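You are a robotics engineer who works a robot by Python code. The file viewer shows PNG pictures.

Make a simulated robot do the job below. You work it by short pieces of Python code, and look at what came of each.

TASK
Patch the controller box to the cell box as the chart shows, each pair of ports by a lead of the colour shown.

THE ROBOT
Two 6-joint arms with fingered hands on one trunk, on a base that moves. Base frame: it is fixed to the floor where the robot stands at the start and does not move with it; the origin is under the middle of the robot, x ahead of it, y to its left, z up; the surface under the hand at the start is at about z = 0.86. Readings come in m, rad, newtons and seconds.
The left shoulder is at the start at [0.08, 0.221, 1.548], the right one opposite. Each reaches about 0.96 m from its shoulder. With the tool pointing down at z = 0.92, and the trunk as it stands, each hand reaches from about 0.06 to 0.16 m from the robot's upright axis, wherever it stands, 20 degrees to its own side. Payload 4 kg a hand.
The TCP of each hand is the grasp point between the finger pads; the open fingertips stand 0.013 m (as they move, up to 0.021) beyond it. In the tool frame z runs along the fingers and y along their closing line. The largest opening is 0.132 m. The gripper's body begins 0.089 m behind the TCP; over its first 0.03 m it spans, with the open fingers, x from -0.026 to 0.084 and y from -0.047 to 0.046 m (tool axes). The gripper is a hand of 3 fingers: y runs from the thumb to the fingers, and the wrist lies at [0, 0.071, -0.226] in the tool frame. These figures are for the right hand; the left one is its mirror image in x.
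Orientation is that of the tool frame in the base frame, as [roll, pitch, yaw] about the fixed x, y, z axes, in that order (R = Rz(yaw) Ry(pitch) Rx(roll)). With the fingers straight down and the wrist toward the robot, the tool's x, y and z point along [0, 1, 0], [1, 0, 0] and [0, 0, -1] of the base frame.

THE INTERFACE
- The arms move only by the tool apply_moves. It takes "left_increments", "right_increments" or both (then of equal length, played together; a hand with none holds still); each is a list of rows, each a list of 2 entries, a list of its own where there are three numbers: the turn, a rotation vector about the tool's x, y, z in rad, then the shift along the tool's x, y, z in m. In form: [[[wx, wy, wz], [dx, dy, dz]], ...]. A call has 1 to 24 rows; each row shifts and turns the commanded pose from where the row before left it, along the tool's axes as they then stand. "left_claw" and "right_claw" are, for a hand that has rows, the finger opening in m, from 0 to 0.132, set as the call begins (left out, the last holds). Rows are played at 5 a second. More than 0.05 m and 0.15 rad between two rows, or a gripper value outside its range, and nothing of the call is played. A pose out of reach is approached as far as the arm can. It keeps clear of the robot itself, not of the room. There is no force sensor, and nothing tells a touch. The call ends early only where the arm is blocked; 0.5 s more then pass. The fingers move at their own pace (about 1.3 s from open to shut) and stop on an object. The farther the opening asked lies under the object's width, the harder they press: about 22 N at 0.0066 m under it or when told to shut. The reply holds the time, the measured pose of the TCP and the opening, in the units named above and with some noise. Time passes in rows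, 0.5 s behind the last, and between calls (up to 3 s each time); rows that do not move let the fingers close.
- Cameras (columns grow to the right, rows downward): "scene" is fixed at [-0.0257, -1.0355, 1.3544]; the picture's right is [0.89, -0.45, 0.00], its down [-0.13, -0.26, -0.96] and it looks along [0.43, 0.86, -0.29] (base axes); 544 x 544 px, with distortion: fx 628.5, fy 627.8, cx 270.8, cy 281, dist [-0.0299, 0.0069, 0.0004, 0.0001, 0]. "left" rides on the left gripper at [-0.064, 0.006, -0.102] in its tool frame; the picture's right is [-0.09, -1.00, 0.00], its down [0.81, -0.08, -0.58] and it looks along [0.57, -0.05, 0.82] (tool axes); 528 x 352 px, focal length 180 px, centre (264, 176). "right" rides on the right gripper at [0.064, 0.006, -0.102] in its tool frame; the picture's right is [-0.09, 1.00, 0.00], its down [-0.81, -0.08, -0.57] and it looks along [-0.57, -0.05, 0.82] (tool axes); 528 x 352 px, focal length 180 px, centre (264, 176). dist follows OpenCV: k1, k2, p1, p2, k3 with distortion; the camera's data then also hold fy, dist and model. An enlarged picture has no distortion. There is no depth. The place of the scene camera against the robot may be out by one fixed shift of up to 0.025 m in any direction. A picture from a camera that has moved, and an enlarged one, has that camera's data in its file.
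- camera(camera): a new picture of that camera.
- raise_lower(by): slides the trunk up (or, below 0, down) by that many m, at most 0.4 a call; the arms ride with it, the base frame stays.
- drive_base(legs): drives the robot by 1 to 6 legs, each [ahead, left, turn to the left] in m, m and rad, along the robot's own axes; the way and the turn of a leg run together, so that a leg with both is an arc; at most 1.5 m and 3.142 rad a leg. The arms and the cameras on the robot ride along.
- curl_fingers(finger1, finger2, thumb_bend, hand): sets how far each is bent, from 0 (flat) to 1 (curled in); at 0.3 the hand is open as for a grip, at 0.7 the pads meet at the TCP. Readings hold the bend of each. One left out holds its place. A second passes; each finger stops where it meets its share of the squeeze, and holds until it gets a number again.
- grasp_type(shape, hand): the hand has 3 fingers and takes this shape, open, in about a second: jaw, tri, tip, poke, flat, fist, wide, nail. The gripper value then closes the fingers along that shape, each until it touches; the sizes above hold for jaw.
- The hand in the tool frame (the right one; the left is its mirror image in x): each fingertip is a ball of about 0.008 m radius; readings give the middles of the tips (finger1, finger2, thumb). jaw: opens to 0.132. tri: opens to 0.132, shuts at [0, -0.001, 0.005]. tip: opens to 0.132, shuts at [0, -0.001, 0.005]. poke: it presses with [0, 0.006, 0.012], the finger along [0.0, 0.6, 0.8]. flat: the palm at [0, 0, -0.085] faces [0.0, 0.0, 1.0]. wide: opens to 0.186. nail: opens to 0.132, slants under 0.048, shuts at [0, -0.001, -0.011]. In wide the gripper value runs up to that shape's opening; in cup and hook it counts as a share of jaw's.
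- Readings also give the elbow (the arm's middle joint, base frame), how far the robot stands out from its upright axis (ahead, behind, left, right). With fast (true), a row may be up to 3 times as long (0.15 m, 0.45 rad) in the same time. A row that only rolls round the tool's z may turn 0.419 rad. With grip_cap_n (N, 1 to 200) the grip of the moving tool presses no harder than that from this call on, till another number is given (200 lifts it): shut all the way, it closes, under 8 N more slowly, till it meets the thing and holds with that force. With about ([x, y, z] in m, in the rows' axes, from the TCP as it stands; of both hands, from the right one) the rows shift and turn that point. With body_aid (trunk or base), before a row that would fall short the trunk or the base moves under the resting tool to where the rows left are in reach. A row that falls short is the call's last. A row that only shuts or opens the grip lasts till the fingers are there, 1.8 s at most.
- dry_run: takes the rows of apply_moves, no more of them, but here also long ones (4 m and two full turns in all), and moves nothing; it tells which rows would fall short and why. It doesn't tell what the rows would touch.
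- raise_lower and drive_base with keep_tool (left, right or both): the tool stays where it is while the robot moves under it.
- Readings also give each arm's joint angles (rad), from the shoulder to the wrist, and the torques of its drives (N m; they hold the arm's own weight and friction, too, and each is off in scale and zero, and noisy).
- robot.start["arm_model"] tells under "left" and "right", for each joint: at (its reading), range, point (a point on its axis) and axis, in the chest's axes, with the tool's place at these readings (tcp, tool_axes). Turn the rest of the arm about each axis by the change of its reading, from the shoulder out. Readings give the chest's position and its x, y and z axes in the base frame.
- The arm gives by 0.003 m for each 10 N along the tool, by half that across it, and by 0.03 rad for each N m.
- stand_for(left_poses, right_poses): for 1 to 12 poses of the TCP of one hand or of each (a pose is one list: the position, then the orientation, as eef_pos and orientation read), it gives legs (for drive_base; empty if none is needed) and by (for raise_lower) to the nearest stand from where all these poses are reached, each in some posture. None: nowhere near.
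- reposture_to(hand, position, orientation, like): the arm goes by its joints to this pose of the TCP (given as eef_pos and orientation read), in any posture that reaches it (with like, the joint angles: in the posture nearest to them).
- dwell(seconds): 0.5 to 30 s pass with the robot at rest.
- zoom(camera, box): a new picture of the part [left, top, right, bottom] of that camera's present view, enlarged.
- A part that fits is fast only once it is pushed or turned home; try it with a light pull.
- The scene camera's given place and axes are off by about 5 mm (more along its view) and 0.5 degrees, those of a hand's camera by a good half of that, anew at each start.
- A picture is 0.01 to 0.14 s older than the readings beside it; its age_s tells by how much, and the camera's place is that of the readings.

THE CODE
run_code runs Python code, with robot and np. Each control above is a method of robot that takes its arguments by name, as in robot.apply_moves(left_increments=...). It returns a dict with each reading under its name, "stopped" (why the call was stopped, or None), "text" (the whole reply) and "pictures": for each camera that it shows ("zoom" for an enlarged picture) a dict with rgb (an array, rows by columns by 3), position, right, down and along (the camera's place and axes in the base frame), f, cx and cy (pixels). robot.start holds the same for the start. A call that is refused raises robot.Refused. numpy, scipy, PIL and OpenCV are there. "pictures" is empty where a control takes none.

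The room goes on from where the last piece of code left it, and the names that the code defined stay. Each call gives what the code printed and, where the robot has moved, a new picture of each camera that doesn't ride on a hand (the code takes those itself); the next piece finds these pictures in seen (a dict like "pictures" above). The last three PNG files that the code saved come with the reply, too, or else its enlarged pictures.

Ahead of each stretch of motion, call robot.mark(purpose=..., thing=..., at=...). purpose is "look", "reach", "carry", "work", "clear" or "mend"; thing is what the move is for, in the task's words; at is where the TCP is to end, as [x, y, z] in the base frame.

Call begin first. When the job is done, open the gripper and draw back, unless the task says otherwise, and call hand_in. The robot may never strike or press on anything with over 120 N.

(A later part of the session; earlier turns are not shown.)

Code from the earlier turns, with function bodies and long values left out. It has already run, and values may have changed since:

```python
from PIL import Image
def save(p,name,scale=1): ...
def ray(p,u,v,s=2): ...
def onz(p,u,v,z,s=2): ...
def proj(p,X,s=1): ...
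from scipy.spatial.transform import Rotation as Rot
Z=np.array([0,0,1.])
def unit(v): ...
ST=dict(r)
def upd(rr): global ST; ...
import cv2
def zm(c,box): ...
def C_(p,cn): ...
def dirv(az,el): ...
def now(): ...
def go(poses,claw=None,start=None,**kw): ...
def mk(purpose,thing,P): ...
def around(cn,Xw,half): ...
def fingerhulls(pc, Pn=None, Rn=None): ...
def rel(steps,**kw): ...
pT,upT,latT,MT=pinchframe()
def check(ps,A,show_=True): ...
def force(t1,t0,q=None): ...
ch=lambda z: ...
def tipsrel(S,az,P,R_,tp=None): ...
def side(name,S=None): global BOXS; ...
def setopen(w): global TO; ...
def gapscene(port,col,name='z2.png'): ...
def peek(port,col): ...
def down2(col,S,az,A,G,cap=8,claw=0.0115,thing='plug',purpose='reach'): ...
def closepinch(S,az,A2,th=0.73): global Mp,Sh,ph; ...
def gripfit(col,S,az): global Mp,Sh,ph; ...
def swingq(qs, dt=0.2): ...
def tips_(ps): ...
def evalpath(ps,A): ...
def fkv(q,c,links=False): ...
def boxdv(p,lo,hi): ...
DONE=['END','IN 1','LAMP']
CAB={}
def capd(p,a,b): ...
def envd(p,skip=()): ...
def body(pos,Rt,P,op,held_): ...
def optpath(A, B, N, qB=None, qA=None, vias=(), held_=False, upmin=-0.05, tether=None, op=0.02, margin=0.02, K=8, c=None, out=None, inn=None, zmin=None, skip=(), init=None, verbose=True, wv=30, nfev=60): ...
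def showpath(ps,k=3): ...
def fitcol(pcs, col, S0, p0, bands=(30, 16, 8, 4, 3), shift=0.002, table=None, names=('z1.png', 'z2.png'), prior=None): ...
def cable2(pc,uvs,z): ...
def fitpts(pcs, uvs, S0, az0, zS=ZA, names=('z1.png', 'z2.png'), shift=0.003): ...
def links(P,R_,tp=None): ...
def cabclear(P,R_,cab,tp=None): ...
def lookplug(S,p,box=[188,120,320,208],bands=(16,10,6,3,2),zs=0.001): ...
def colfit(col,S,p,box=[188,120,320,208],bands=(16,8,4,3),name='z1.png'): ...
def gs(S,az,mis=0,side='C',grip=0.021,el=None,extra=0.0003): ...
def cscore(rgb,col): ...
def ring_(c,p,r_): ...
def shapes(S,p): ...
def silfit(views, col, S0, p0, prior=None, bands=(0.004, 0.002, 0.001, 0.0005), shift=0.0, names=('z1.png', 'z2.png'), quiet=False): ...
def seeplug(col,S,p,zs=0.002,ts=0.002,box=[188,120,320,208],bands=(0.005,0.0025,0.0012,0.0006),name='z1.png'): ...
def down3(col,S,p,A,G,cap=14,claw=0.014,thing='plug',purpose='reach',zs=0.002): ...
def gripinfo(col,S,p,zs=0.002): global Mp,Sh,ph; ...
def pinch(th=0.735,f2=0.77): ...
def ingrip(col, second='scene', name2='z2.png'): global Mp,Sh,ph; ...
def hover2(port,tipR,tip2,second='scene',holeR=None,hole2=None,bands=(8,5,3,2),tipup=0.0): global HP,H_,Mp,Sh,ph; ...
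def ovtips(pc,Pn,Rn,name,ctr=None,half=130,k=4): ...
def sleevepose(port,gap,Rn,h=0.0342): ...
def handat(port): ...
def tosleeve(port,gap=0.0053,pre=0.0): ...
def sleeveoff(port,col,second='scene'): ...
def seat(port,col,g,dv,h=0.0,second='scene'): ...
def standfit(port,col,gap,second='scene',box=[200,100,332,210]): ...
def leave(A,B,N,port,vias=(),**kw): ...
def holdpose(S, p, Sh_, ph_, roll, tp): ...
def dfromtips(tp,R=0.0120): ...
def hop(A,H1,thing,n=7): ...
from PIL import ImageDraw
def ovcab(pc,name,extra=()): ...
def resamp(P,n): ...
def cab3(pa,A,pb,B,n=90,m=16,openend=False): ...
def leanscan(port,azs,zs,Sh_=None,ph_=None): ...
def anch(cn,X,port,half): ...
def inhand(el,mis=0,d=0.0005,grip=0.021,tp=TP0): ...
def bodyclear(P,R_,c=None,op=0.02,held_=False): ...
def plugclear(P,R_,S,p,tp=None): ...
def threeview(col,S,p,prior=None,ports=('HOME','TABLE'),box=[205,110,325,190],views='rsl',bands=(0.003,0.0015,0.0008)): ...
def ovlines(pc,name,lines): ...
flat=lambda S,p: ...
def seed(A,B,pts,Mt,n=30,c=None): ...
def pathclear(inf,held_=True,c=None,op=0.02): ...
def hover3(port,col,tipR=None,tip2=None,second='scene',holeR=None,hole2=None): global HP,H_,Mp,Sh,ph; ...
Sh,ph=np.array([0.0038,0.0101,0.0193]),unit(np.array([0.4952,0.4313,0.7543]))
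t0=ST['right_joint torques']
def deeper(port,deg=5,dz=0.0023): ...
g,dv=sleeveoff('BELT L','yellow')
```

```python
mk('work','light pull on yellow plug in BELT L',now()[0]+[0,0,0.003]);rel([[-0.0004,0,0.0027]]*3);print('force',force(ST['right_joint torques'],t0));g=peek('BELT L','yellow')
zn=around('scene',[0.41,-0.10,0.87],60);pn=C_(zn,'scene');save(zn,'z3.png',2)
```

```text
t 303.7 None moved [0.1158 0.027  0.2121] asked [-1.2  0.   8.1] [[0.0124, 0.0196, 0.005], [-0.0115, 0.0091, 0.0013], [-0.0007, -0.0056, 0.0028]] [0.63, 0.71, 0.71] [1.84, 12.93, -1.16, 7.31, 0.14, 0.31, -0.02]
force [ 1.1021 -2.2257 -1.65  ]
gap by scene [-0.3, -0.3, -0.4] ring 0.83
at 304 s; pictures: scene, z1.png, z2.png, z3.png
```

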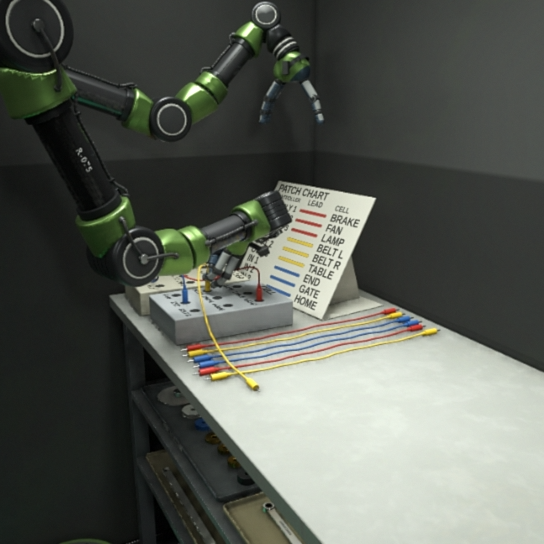

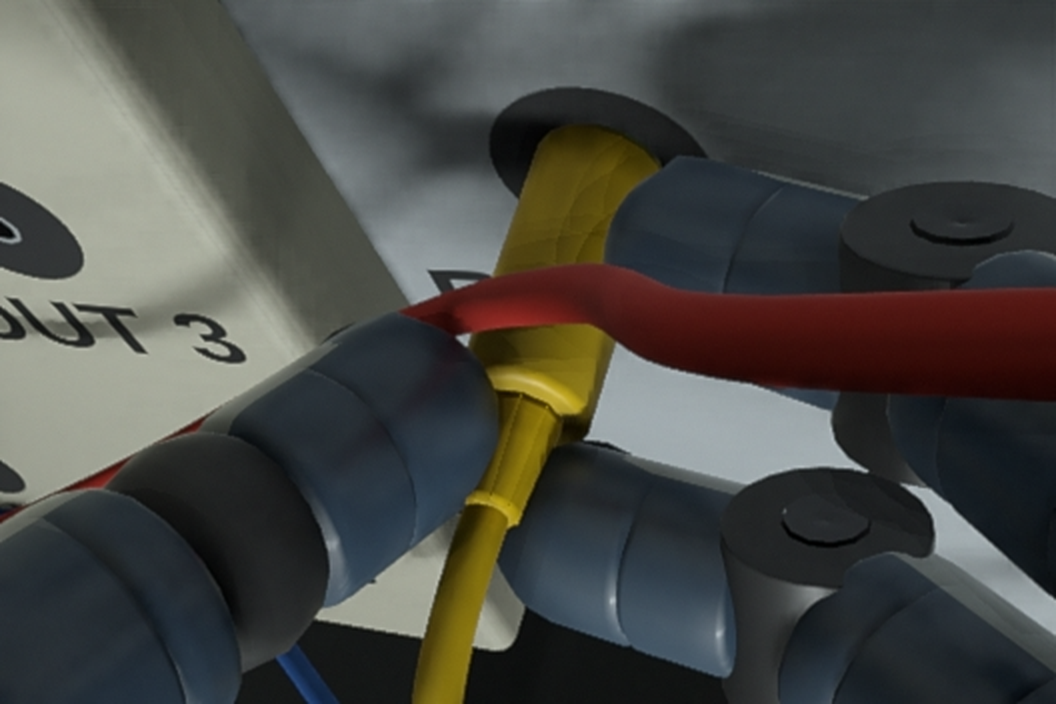

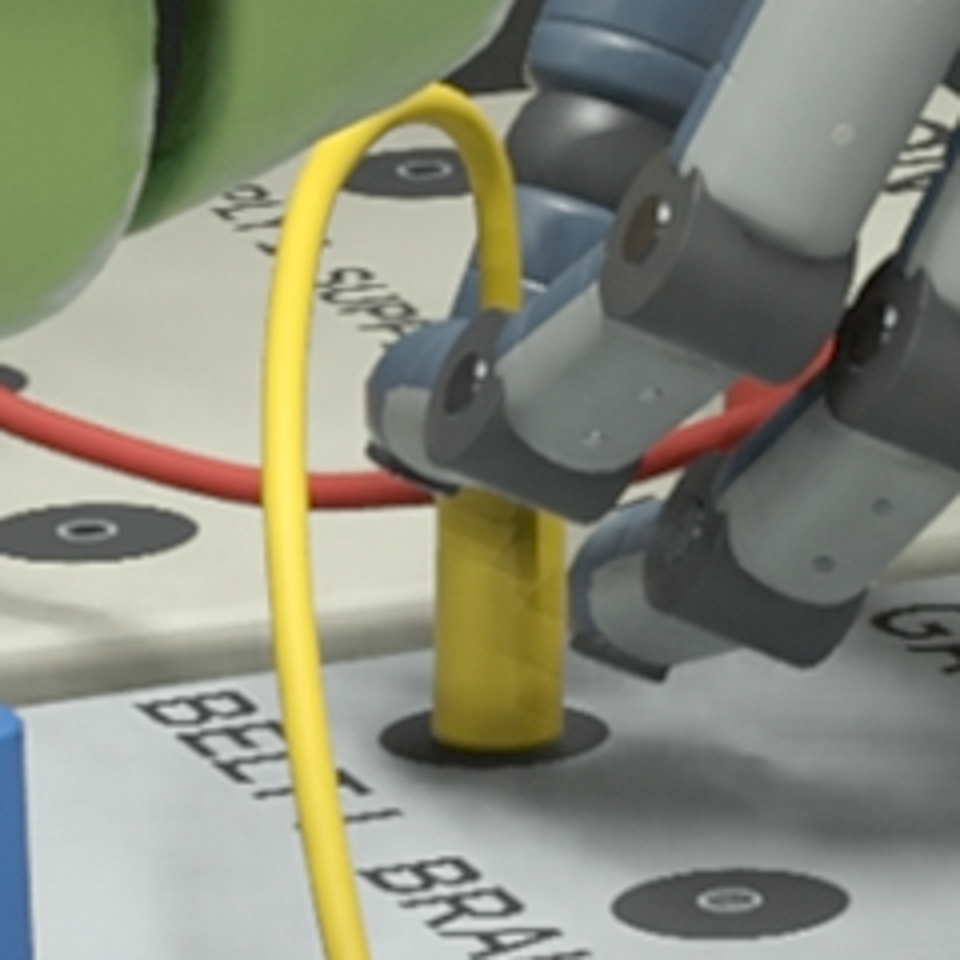

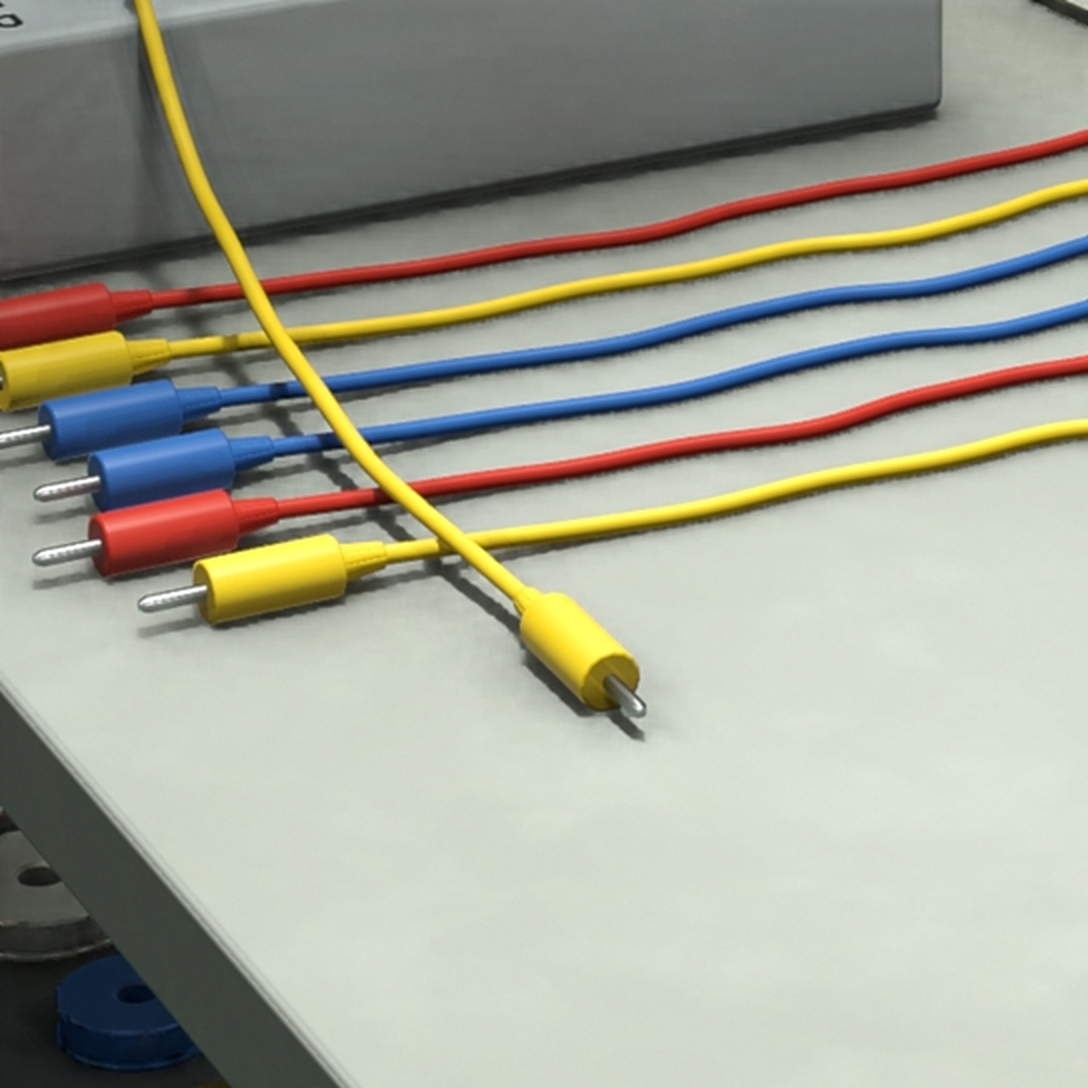

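```python
rel([[0,0,0.0032]]);print('force',force(ST['right_joint torques'],t0));g=gapscene('BELT L','yellow')
DONE.append('BELT L')
S0=onz(pn,612,684,0.865);E0=onz(pn,520,595,0.865);p0=unit(S0-E0);print(S0,E0,np.degrees(np.arctan2(p0[1],p0[0])))
zn=around('scene',S0,45.5);pn=C_(zn,'scene');Sn,pn_=silfit([(pn,[])],'yellow',S0,p0,prior=lambda S,p:[(S[2]-0.865)/0.0002,p[2]/0.03],bands=(0.004,0.002,0.001),names=('z1.png',))
```

```text
t 304.3 None moved [-0.2628 -0.0724  0.6574] asked [0.  0.  3.2] [[0.0124, 0.0196, 0.005], [-0.0115, 0.0091, 0.0013], [0.0005, -0.0051, 0.003]] [0.63, 0.71, 0.71] [2.16, 16.05, -1.21, 9.34, 1.07, 0.49, 0.19]
force [ 1.843  -2.5774  4.4483]
gap by scene [-0.5, -0.5, -0.7] ring 0.83
[ 0.399  -0.1537  0.865 ] [ 0.3999 -0.1102  0.865 ] -91.18087439653783
S [ 0.3991 -0.1528  0.865 ] az -90.6 tilt -1.2 misfit [0.136] shift [] bleed [0.6]
at 304 s; pictures: scene, z2.png, z1.png
```

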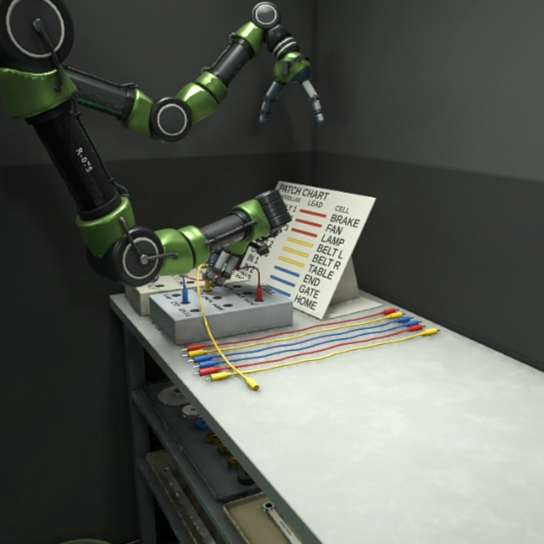

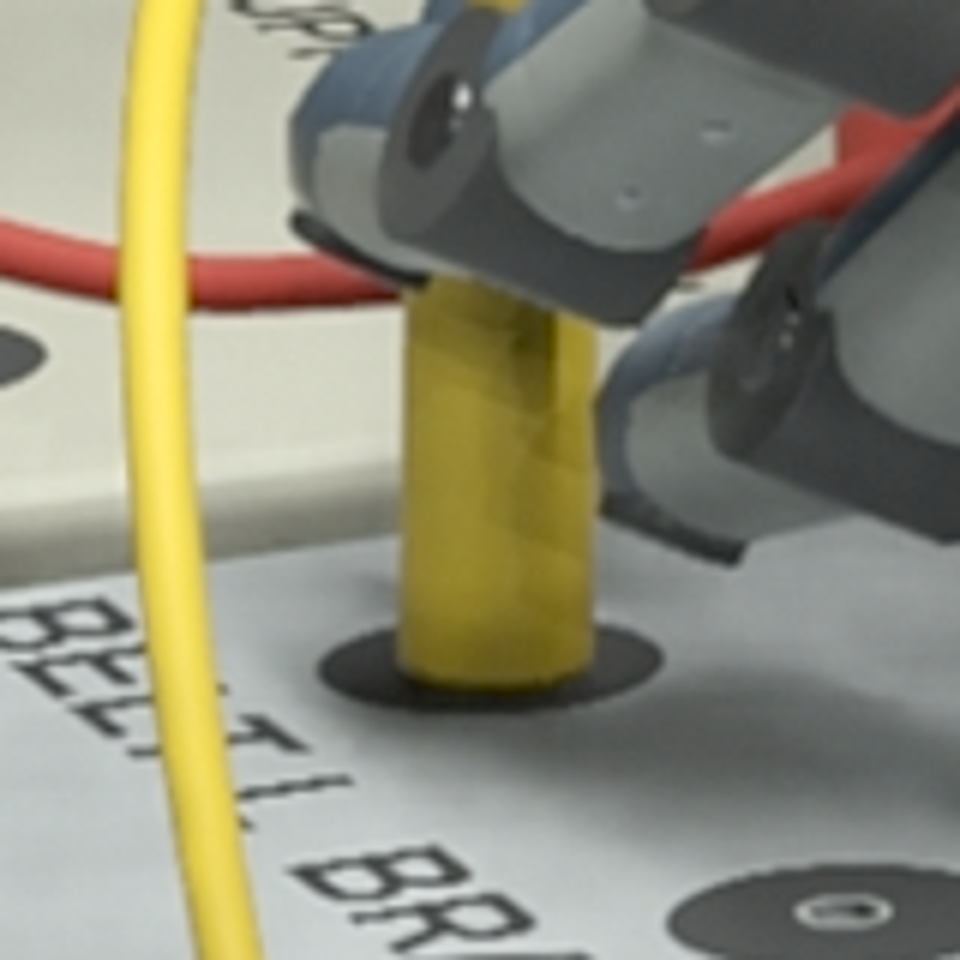

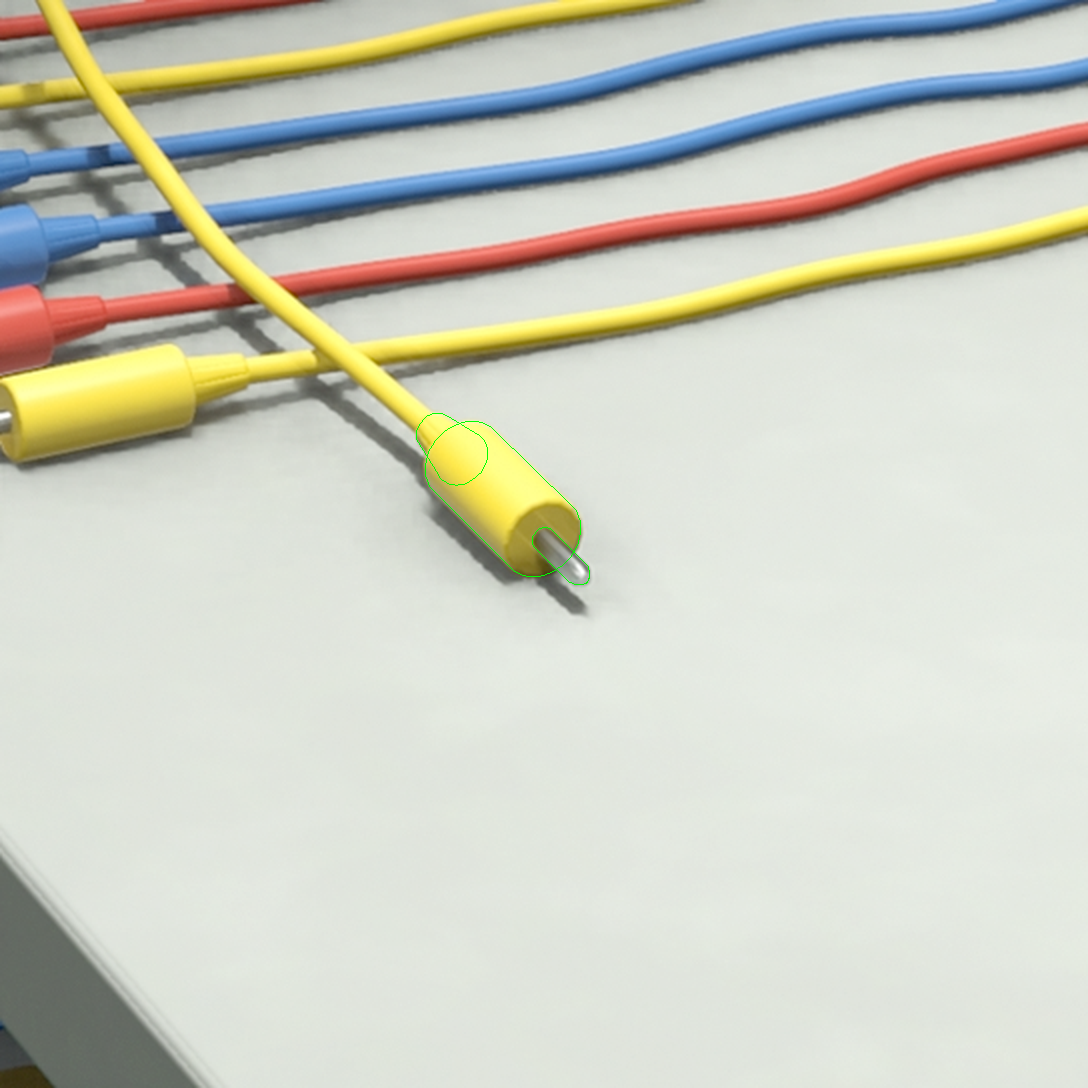

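```python
setopen(0.014);az=np.arctan2(pn_[1],pn_[0])
for S in(Sn,np.array([0.425,-0.085,0.868])):
  for el in(32,):
    G=gs(S,az,0,'C',0.021,el)
    for z in(1.30,1.36,1.40,1.44,1.48,1.52):
        print(S[:2],el,z,bodyclear(*G,c=ch(z)))
a,b=inhand(34);leanscan('OUT 1',range(-20,-181,-15),(1.36,1.40,1.44,1.48,1.52),a,b)
```

```text
[ 0.3991 -0.1528] 32 1.3 ([-0.37, -0.29, 0.0, 2.21, -0.81, -1.37, 2.73], 0.27, {'table': 0})
[ 0.3991 -0.1528] 32 1.36 ([-0.37, -0.32, 0.0, 2.05, -0.85, -1.24, 2.87], 0.14, {'table': 0})
[ 0.3991 -0.1528] 32 1.4 ([-0.37, -0.32, 0.0, 1.94, -0.88, -1.17, 2.96], 0.04, {'table': 0})
[ 0.3991 -0.1528] 32 1.44 ([-0.37, -0.31, 0.0, 1.81, -0.93, -1.1, 3.06], -0.06, {'table': 0})
[ 0.3991 -0.1528] 32 1.48 ([-0.37, -0.28, 0.0, 1.67, -0.98, -1.03, -3.12], -0.11, {'table': 0})
[ 0.3991 -0.1528] 32 1.52 ([-0.37, -0.25, 0.0, 1.52, -1.04, -0.97, -3.0], 0.0, {'table': 0})
[ 0.425 -0.085] 32 1.3 ([-0.54, -0.14, 0.0, 2.09, -0.89, -1.51, 2.81], 0.19, {'table': 2, 'cell': 22, 'plugs': 33})
[ 0.425 -0.085] 32 1.36 ([-0.54, -0.17, 0.0, 1.94, -0.9, -1.39, 2.95], 0.05, {'table': 2, 'cell': 23, 'plugs': 33})
[ 0.425 -0.085] 32 1.4 ([-0.54, -0.18, 0.0, 1.83, -0.92, -1.32, 3.05], -0.04, {'table': 2, 'cell': 23, 'plugs': 33})
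[ 0.425 -0.085] 32 1.44 ([-0.54, -0.17, 0.0, 1.7, -0.95, -1.25, -3.14], -0.14, {'table': 2, 'cell': 23, 'plugs': 33})
[ 0.425 -0.085] 32 1.48 ([-0.54, -0.15, 0.0, 1.56, -0.99, -1.19, -3.04], -0.03, {'table': 2, 'cell': 23, 'plugs': 33})
[ 0.425 -0.085] 32 1.52 ([-0.54, -0.11, 0.0, 1.41, -1.03, -1.12, -2.92], 0.08, {'table': 2, 'cell': 23, 'plugs': 33})
-20 [(1.36, np.float64(0.56)), (1.4, np.float64(0.62)), (1.44, np.float64(0.54))] q7 2.18 plugs 42 chart 131 {}
-35 [(1.36, np.float64(0.41)), (1.4, np.float64(0.51)), (1.44, np.float64(0.62)), (1.48, np.float64(0.74)), (1.52, np.float64(0.5))] q7 2.33 plugs 37 chart 139 {'red8': (36, 7)}
-50 [(1.36, np.float64(0.16)), (1.4, np.float64(0.25)), (1.44, np.float64(0.35)), (1.48, np.float64(0.46)), (1.52, np.float64(0.61))] q7 2.60 plugs 28 chart 153 {'red8': (33, 0)}
-65 [(1.48, np.float64(0.12)), (1.52, np.float64(0.25))] q7 2.67 plugs 8 chart 173 {'red8': (31, 0)}
-80 [(1.36, np.float64(0.21)), (1.4, np.float64(0.18)), (1.44, np.float64(0.14)), (1.48, np.float64(0.09))] q7 -2.86 plugs 11 chart 197 {'red8': (33, -5)}
-95 [(1.36, np.float64(0.61)), (1.4, np.float64(0.64)), (1.44, np.float64(0.68)), (1.48, np.float64(0.73)), (1.52, np.float64(0.8))] q7 -2.29 plugs 28 chart 200 {'red8': (40, 5)}
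-110 [(1.36, np.float64(0.82)), (1.4, np.float64(0.89)), (1.44, np.float64(0.89)), (1.48, np.float64(0.89)), (1.52, np.float64(0.89))] q7 -1.84 plugs 17 chart 199 {'red8': (45, 4)}
-125 [(1.36, np.float64(0.76)), (1.4, np.float64(0.8)), (1.44, np.float64(0.8)), (1.48, np.float64(0.8)), (1.52, np.float64(0.8))] q7 -1.53 plugs 10 chart 200 {}
-140 [(1.36, np.float64(0.55)), (1.4, np.float64(0.6)), (1.44, np.float64(0.66)), (1.48, np.float64(0.71)), (1.52, np.float64(0.74))] q7 -1.31 plugs 3 chart 203 {'blue1': (20, 10)}
-155 [(1.36, np.float64(0.33)), (1.4, np.float64(0.37)), (1.44, np.float64(0.42)), (1.48, np.float64(0.47)), (1.52, np.float64(0.53))] q7 -1.11 plugs -6 chart 206 {'blue1': (11, 0)}
-170 [(1.36, np.float64(0.12)), (1.4, np.float64(0.16)), (1.44, np.float64(0.22)), (1.48, np.float64(0.28))] q7 -0.89 plugs -1 chart 211 {'blue1': (9, -3)}
at 304 s; pictures: none, as the robot has not moved
```

```python
CAB['yel6']=np.array([[0.47,0.253,0.958],[0.465,0.25,0.98],[0.45,0.225,0.985],[0.435,0.17,0.955],[0.425,0.10,0.925],[0.412,0.02,0.89],[0.403,-0.05,0.872]])
G=gs(Sn,az,0,'C',0.021,32);dzT=1.335-ST['chest position'][2];A=now();B=(G[0]+[0,0,0.02-dzT],G[1]);print(dzT,bodyclear(*B),bodyclear(*G,c=ch(1.335)))
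def leave2(A,B,N,port,pts,skip=(),d=None,**kw):
    A0=(A[0]+[0,0,0.0005],A[1]);d=unit(-A[1][:,2]+[0,0,0.35]) if d is None else d
    Q0=seed(A0,B,[(A0[0]+A0[1]@MT+d*0.04,0.0)]+pts,MT)
    ps,inf=optpath(A0,B,N,out=(d,0.035),op=0.024,skip=(port,)+tuple(skip),init=Q0,**kw);print(np.round([p+R_@MT for p,R_ in ps][::2],3).tolist());pathclear(inf,False);return [A0]+ps,inf
ps,inf=leave2(A,B,20,'BELT L',[([0.50,0.12,1.05],0.3),([0.45,-0.03,1.04],0.7)],inn=(-Z,0.01));print(np.round(inf['Q'][::4],2))
```

```text
-0.10450000000000004 ([-0.36, -0.31, 0.0, 2.18, -0.82, -1.33, 2.76], 0.24, {}) ([-0.37, -0.31, 0.0, 2.12, -0.83, -1.29, 2.81], 0.19, {'table': 0, 'cables': 15})
{'cost': 0.87, 'pen': {'len': 0.09, 'rot': 0.11, 'q': 0.06, 'acc': 0.18, 'qacc': 0.11, 'clear': 0.15, 'out': 0.17}, 'clear': {'cell': 0.026, 'plugs': 0.031, 'cables': 0.001}, 'wmax': 0.133, 'vmax': 0.029}
[[0.468, 0.255, 0.958], [0.482, 0.227, 0.987], [0.492, 0.179, 1.011], [0.491, 0.127, 1.021], [0.481, 0.073, 1.024], [0.465, 0.018, 1.023], [0.445, -0.035, 1.021], [0.425, -0.08, 1.016], [0.408, -0.115, 1.01], [0.4, -0.13, 0.995]]
cell [12, 15, 27, 46, 62, 74, 83, 90, 96, 99, 99, 99, 99, 99, 99, 99, 99, 99, 99, 99, 99]
plugs [0, 1, 0, 11, 36, 31, 33, 36, 44, 62, 84, 99, 99, 99, 99, 99, 99, 99, 99, 99, 99]
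cables [-4, -4, -1, 7, 15, 25, 33, 43, 57, 79, 99, 99, 99, 99, 99, 99, 99, 99, 99, 99, 99]
[[-0.3   0.32  0.    1.42  1.12 -1.53  2.32]
 [-0.23  0.3   0.    1.67  0.94 -1.61  2.54]
 [-0.2   0.17  0.    2.04  0.49 -1.69  2.64]
 [-0.23 -0.01  0.    2.27 -0.05 -1.65  2.65]
 [-0.29 -0.2   0.    2.29 -0.54 -1.49  2.69]
 [-0.36 -0.31  0.    2.18 -0.82 -1.33  2.76]]
at 304 s; pictures: 1271_zoom.png
```

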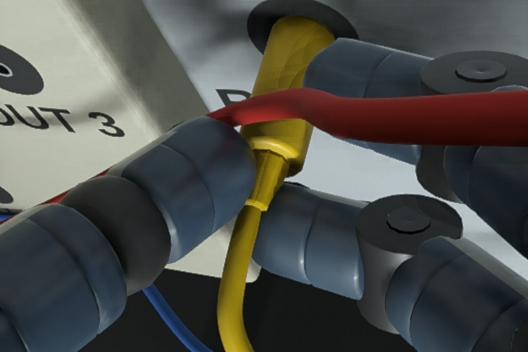

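```python
if check(ps,A):
    mk('reach','yellow lead, second plug',G[0]);go(ps,start=A,claw=0.022)
    r=upd(robot.raise_lower(by=dzT));print(r['stopped'],r['chest position'],r['right_fingertips'])
    Sg,pg,A=seeplug('yellow',Sn,pn_,zs=0.0001);print(tipsrel(Sg,np.arctan2(pg[1],pg[0]),*A).tolist());print(gapscene('BELT L','yellow','z3.png'));zA=side('z2.png',Sg+[0,0.03,0.008])
```

```text
right 21 rows; far: [] min margin 0.24 max step 0.14 end q [-0.36 -0.31  0.    2.18 -0.82 -1.33  2.76]
right clear {'table': (0.071, 0, 0), 'back': (0.297, 0, 10), 'left': (0.234, 0, 2), 'cell': (0.011, 0, 0), 'ctrl': (0.037, 0, 2), 'chart': (0.136, 0, 8)}
every row is in reach
t 309.4 err [-2.6246 -0.2536  4.0653] mm [ 0.0077 -0.0014 -0.0044] w 0.0221 cz 1.4382
None [0.0036, 0.1687, 1.3353] [[0.0114, 0.0191, 0.0048], [-0.0116, 0.0183, 0.0048], [-0.0004, -0.0201, 0.0037]]
S [ 0.3989 -0.1524  0.8651] az -89.7 tilt -1.2 misfit [0.169] shift [] bleed [0.8]
[[8.4, -9.7, 43.7], [20.2, -17.8, 24.7], [21.4, 15.8, 26.6]]
gap by scene [7.7, 10.6, -2.6] ring 0.21
0.0077
at 311 s; pictures: scene, z1.png, z3.png, z2.png
```

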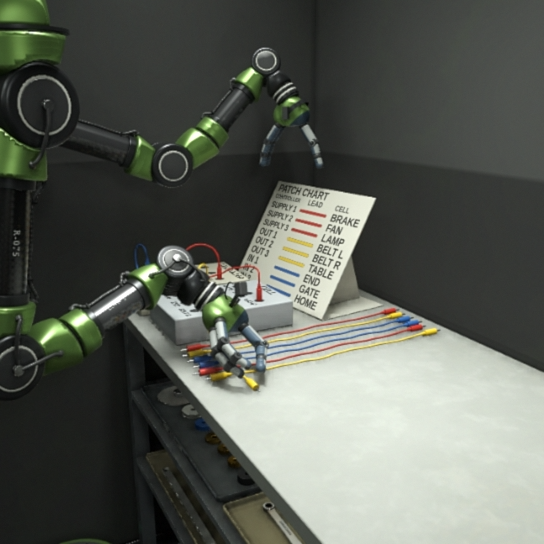

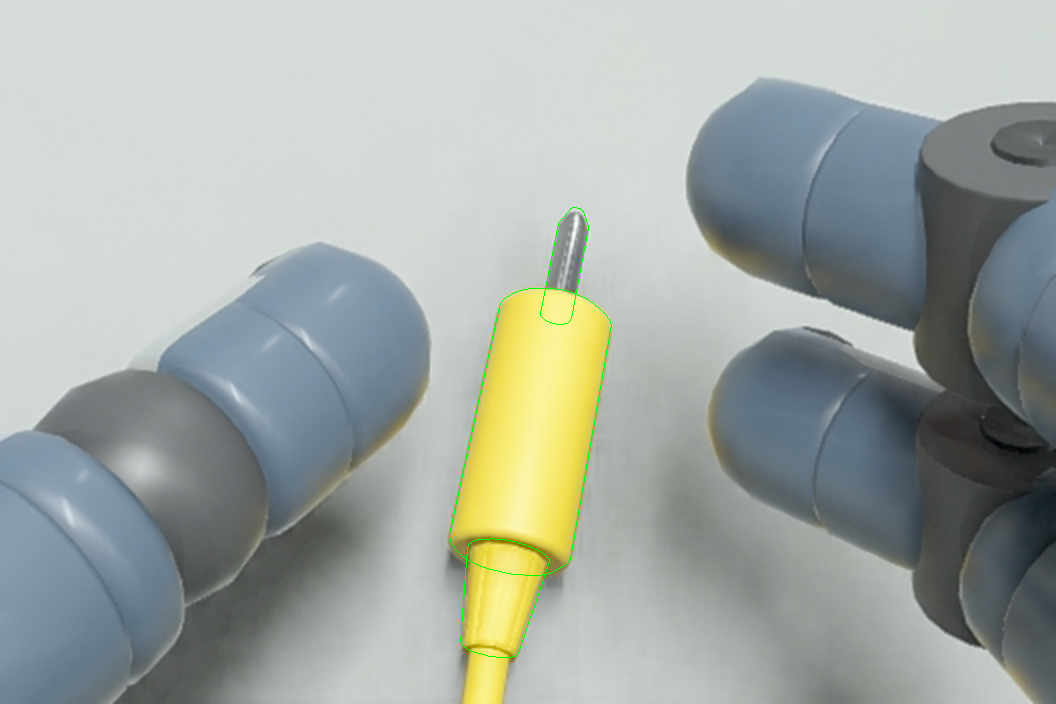

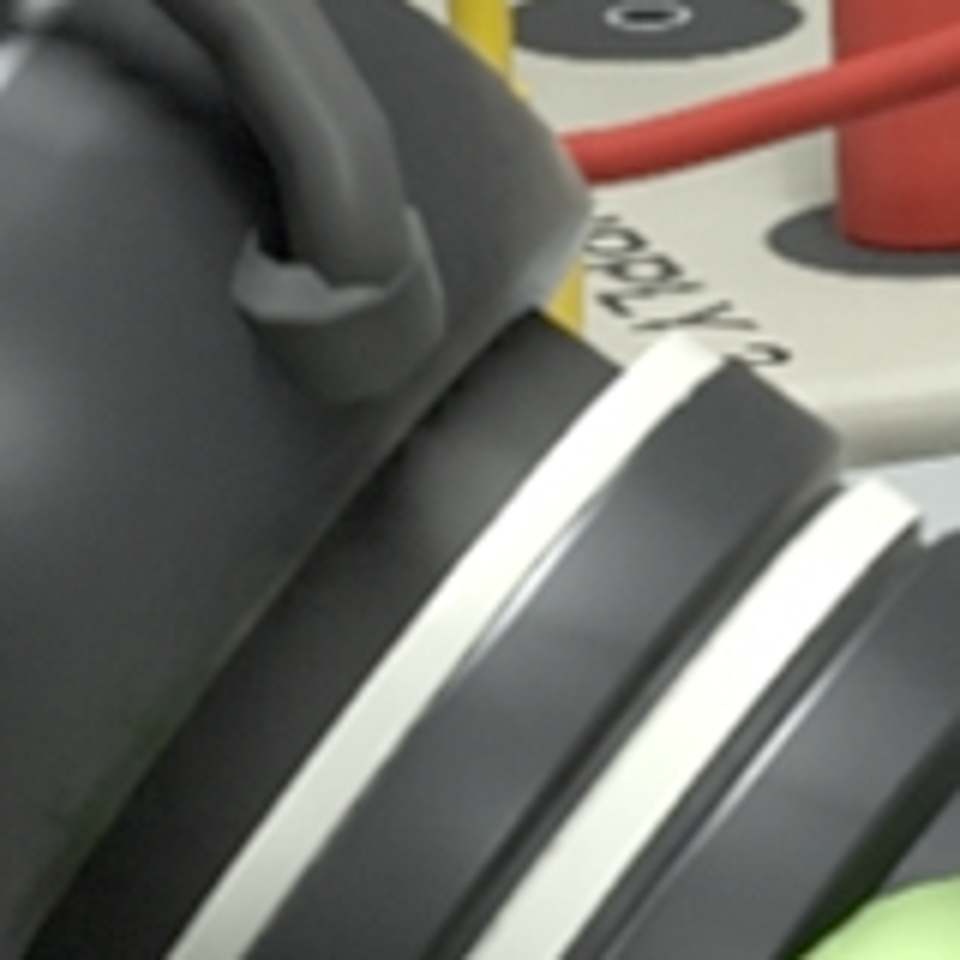

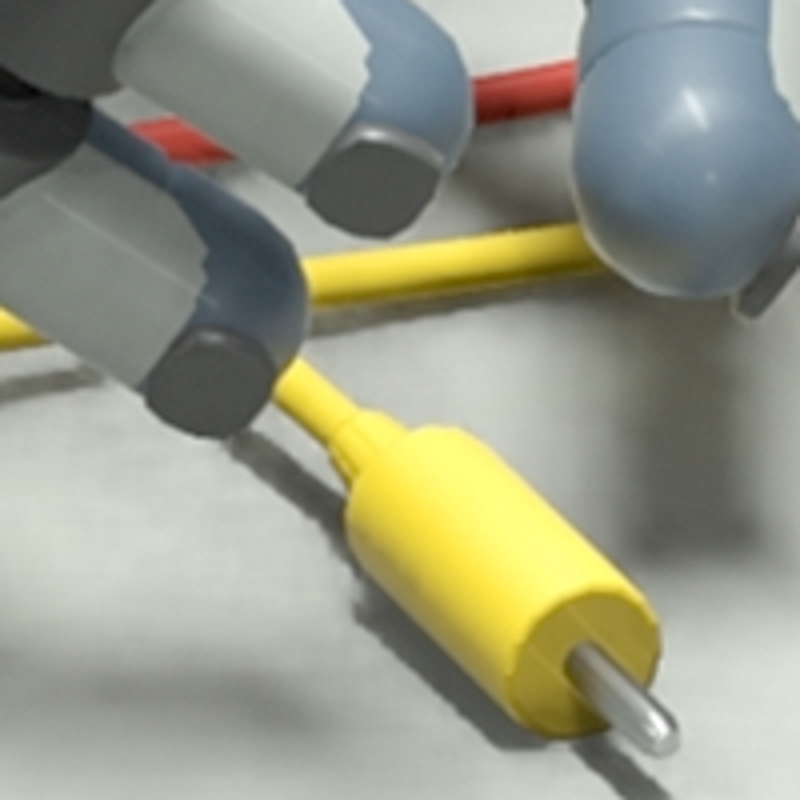

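```python
def ballfit(pc,X,r,skip=None,name=None):
    # middle of a fingertip ball in the doubled picture, from its rim (blue-grey against the table); X: where it is expected
    im=cv2.GaussianBlur(cv2.resize(pc['rgb'].astype(np.float32),None,fx=2,fy=2,interpolation=cv2.INTER_CUBIC),(0,0),1.0);c0=proj(pc,X,2);R_=r*2*pc['f']/((X-pc['position'])@pc['along'])
    a=np.radians(np.arange(*skip,4.));U=np.stack([np.cos(a),np.sin(a)],1);best=[]
    for dx in np.arange(-22,22.1,1.):
        for dy in np.arange(-22,22.1,1.):
            P1,P2=c0+[dx,dy]+U*(R_-2.5),c0+[dx,dy]+U*(R_+2.5)
            g=np.linalg.norm(im[P1[:,1].round().astype(int),P1[:,0].round().astype(int)]-im[P2[:,1].round().astype(int),P2[:,0].round().astype(int)],axis=1);best.append((np.sqrt(g).mean(),dx,dy))
    s_,dx,dy=max(best);return c0+[dx,dy],R_,s_
def truerel(col,S,p,A,k=2,arc=(60,200),name='z2.png',second='scene'):
    # S,p: plug as the hand camera saw it from the pose A; the scene view of the plug and of one fingertip fixes the distance along the hand camera's ray
    zs_=around(second,S,45.5 if second=='scene' else 44);sc=C_(zs_,second);tp=np.array(ST['right_fingertips']);Pn,Rn=A
    Ss,ps_=silfit([(sc,fingerhulls(sc,Pn,Rn))],col,S,p,prior=lambda S_,p_:np.r_[(S_-S)@unit(S-sc['position'])/0.0001,(p_-p)/0.01],bands=(0.003,0.0015,0.0008),names=(name,),quiet=True)
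    sc2=dict(sc,position=sc['position']-(Ss-S));X=Pn+Rn@tp[k];c,R_,s_=ballfit(sc2,X,0.0092 if k==2 else 0.0077,arc)
    o,d_=ray(sc2,*c);v=unit(S-(Pn+Rn@np.array([0.064,0.006,-0.102])));Pj=np.eye(3)-np.outer(d_,d_);e=Pj@(o-X);t=(Pj@v)@e/((Pj@v)@(Pj@v))
    im=Image.open(name);dr=ImageDraw.Draw(im);dr.ellipse([c[0]-R_,c[1]-R_,c[0]+R_,c[1]+R_],outline=(255,0,255));cc=proj(sc2,S-p*0.015,2);im.crop((int(cc[0]-220),int(cc[1]-240),int(cc[0]+220),int(cc[1]+160))).resize((880,800),Image.BICUBIC).save(name)
    print('hand is %.1f mm nearer along the ray, left over %.1f, edge %.1f'%(t*1e3,np.linalg.norm(e-t*Pj@v)*1e3,s_));return S-t*v
Sg2=truerel('yellow',Sg,pg,A);print(Sg2,tipsrel(Sg2,np.arctan2(pg[1],pg[0]),*A,tp=ST['right_fingertips']).tolist())
```

```text
hand is 0.9 mm nearer along the ray, left over 0.1, edge 7.0
[ 0.399  -0.152   0.8659] [[7.6, -13.5, 43.7], [19.1, -20.1, 24.9], [22.5, 19.8, 25.0]]
at 311 s; pictures: z2.png
```

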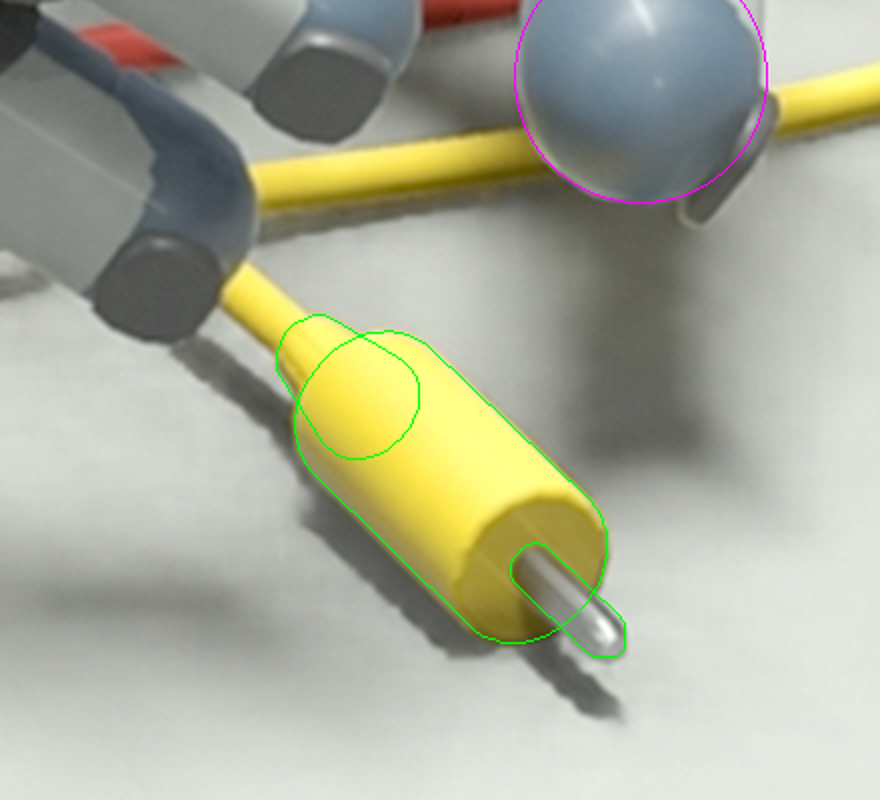

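```python
setopen(0.014);azg=np.arctan2(pg[1],pg[0]);pg=dirv(azg,0);G=gs(Sg2,azg,0,'C',0.021,32,extra=0.0006)
Sg3,pg3,A2=down3('yellow',Sg2,pg,A,G,thing='yellow lead, second plug',zs=0.0002);Sg3=truerel('yellow',Sg3,pg3,A2,arc=(120,260));print(tipsrel(Sg3,azg,*A2,tp=ST['right_fingertips']).tolist(),'wanted',tipsrel(Sg2,azg,*G).tolist())
```

```text
t 312.4 err [-0.657  -0.9214  0.8642] mm [-0.0119 -0.0028 -0.0046] w 0.0138 cz 1.3353
S [ 0.3993 -0.1509  0.8659] az -89.5 tilt -0.2 misfit [0.132] shift [] bleed [0.5]
[[8.2, -7.3, 21.3], [19.6, -14.5, 1.7], [21.6, 18.2, 4.2]] [[0.0118, 0.0153, 0.005], [-0.012, 0.0147, 0.0051], [-0.0003, -0.016, 0.0039]] force [-0.8975  1.212  -0.0166]
hand is 1.9 mm nearer along the ray, left over 0.0, edge 7.2
[[7.2, -7.5, 19.8], [18.5, -14.7, 0.1], [20.6, 18.0, 2.6]] wanted [[8.6, -7.7, 21.4], [20.1, -16.0, 2.3], [21.9, 17.5, 4.2]]
at 312 s; pictures: scene, z1.png, z2.png
```

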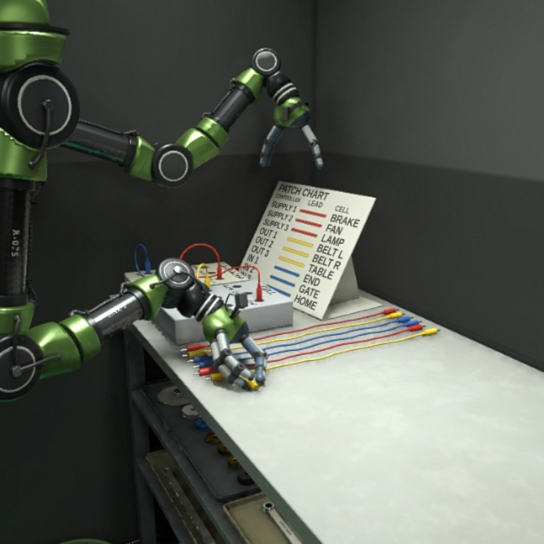

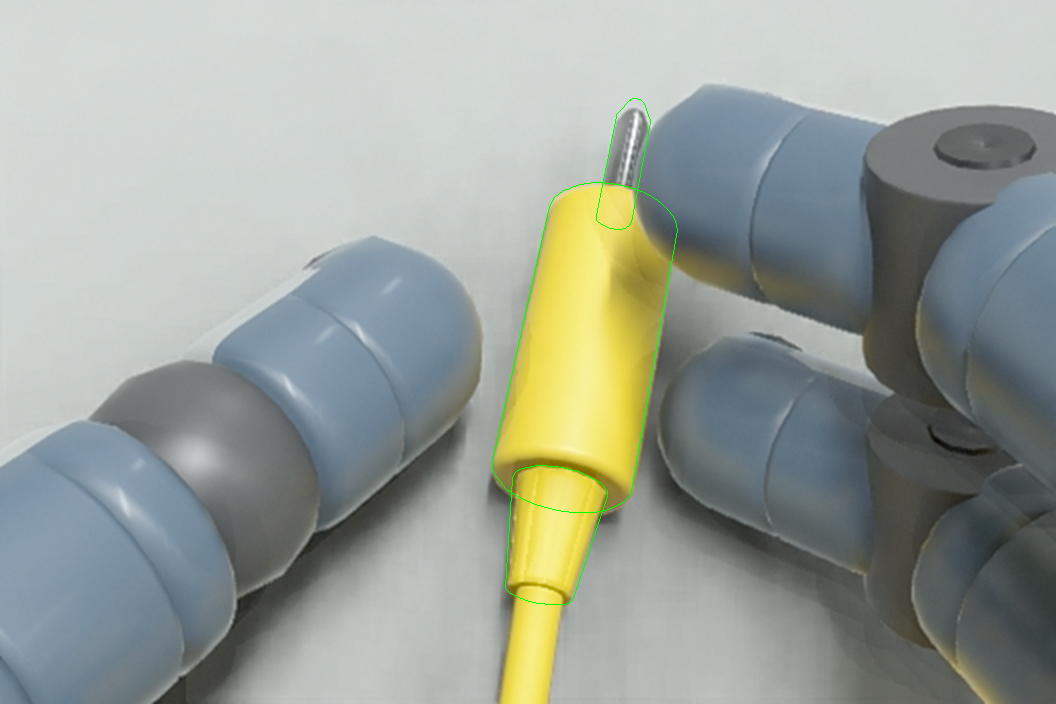

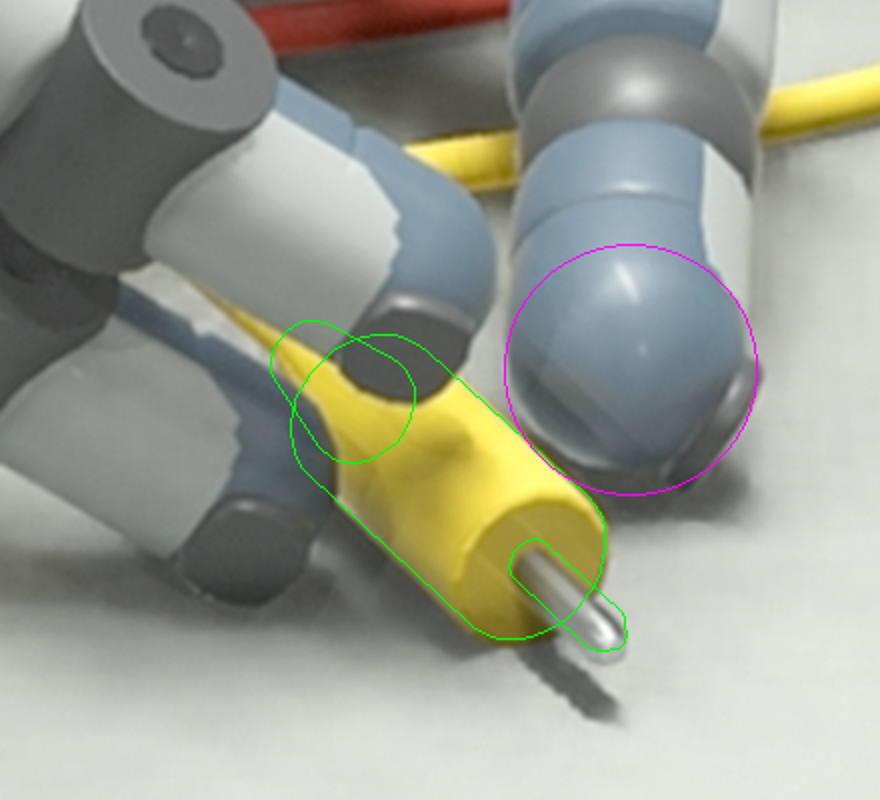

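```python
pinch(th=0.71);Sg4,pg4,A3=gripinfo('yellow',Sg2+[0,0.001,0],pg,zs=0.0005);tp=np.array(ST['right_fingertips']);zA=side('z2.png',Sg2+[0,0.02,0.008])
zw=zm('right',[140,110,380,352]);save(zw,'z3.png',1.5)
```

```text
t 313.4 [0.62, 0.67, 0.7]
S [ 0.3967 -0.1501  0.8669] az -93.9 tilt 0.0 misfit [0.096] shift [] bleed [-0.]
tips [[0.0116, 0.021, 0.0051], [-0.0112, 0.0132, 0.0042], [0.0002, -0.0073, 0.0044]] d,grip,angle [ 3.5 19.2 32.3] axial A-T -0.6 tip distance 23.5
at 313 s; pictures: scene, z1.png, z2.png, z3.png
```

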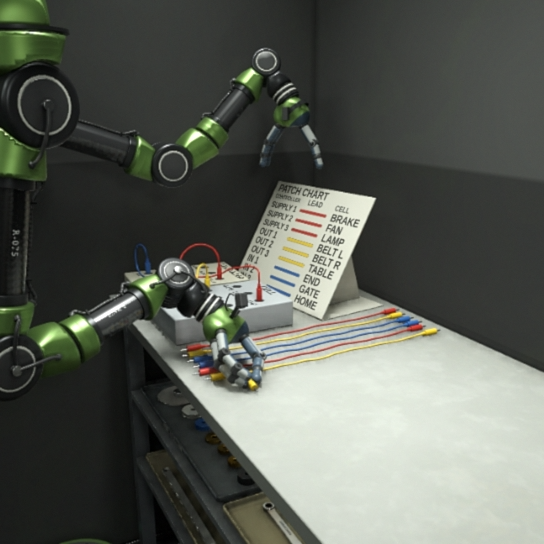

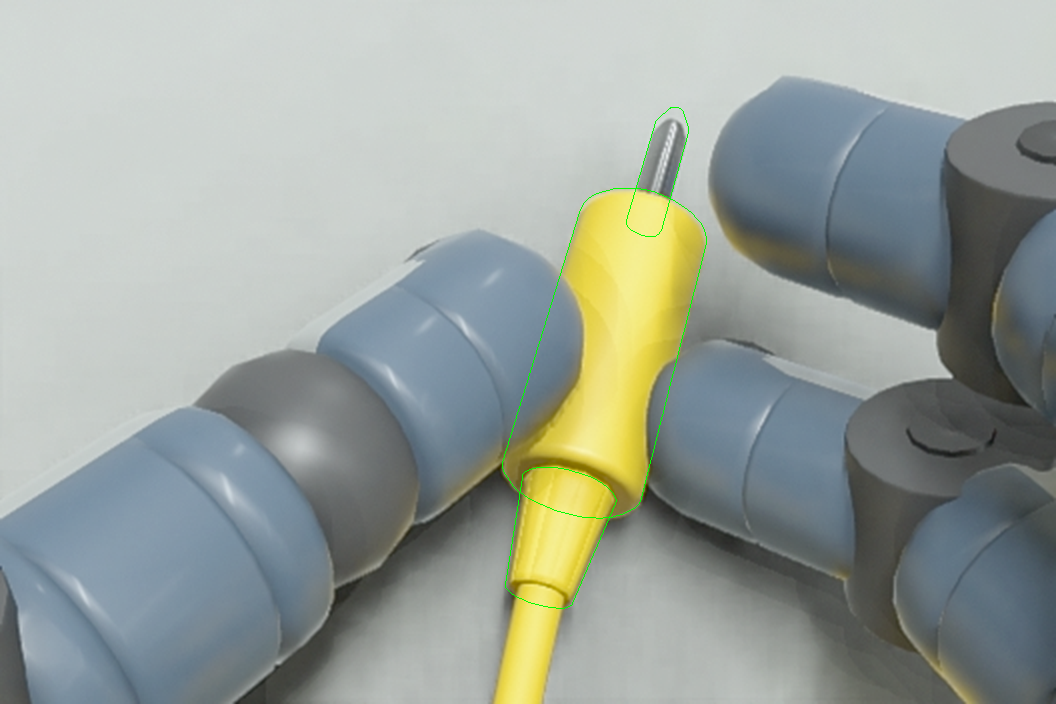

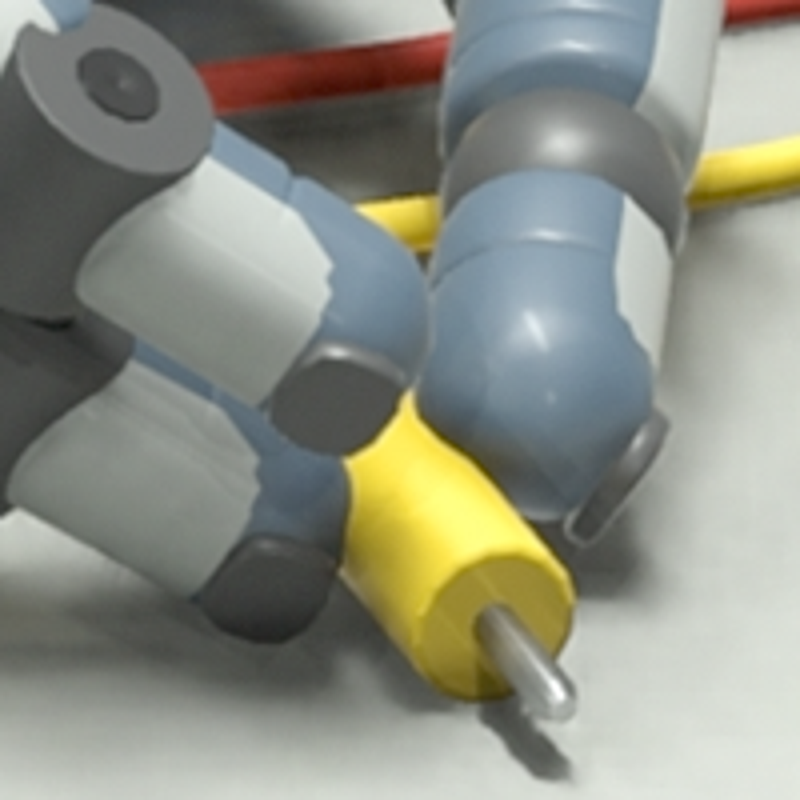

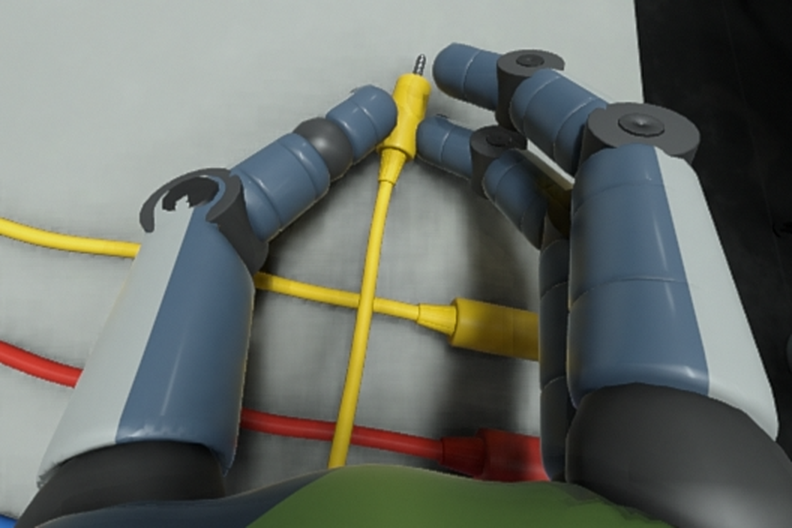

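```python
rc=C_(zw,'right');zs_=around('scene',[0.44,-0.07,0.862],45.5);sc=C_(zs_,'scene');save(zs_,'z1.png',2)
k=2/1.5
c5=np.array([onz(rc,u*k,v*k,0.863) for u,v in[(0,228),(70,243),(140,250),(260,282),(360,300),(418,314)]]);c4=np.array([onz(rc,u*k,v*k,0.863) for u,v in[(0,352),(80,377),(245,420),(340,433),(440,448)]]);print(c5,c4)
im=Image.open('z1.png');d=ImageDraw.Draw(im)
for u,v in proj(sc,np.vstack([c5,c4]),2): d.ellipse([u-3,v-3,u+3,v+3],outline=(0,0,0))
im.save('z1.png')
```

```text
[[ 0.4944 -0.0786  0.863 ]
 [ 0.477  -0.0784  0.863 ]
 [ 0.46   -0.0801  0.863 ]
 [ 0.4274 -0.0781  0.863 ]
 [ 0.3996 -0.0786  0.863 ]
 [ 0.3827 -0.078   0.863 ]] [[ 0.4795 -0.0523  0.863 ]
 [ 0.4605 -0.0502  0.863 ]
 [ 0.4209 -0.0473  0.863 ]
 [ 0.3977 -0.0478  0.863 ]
 [ 0.372  -0.0482  0.863 ]]
at 313 s; pictures: z1.png
```

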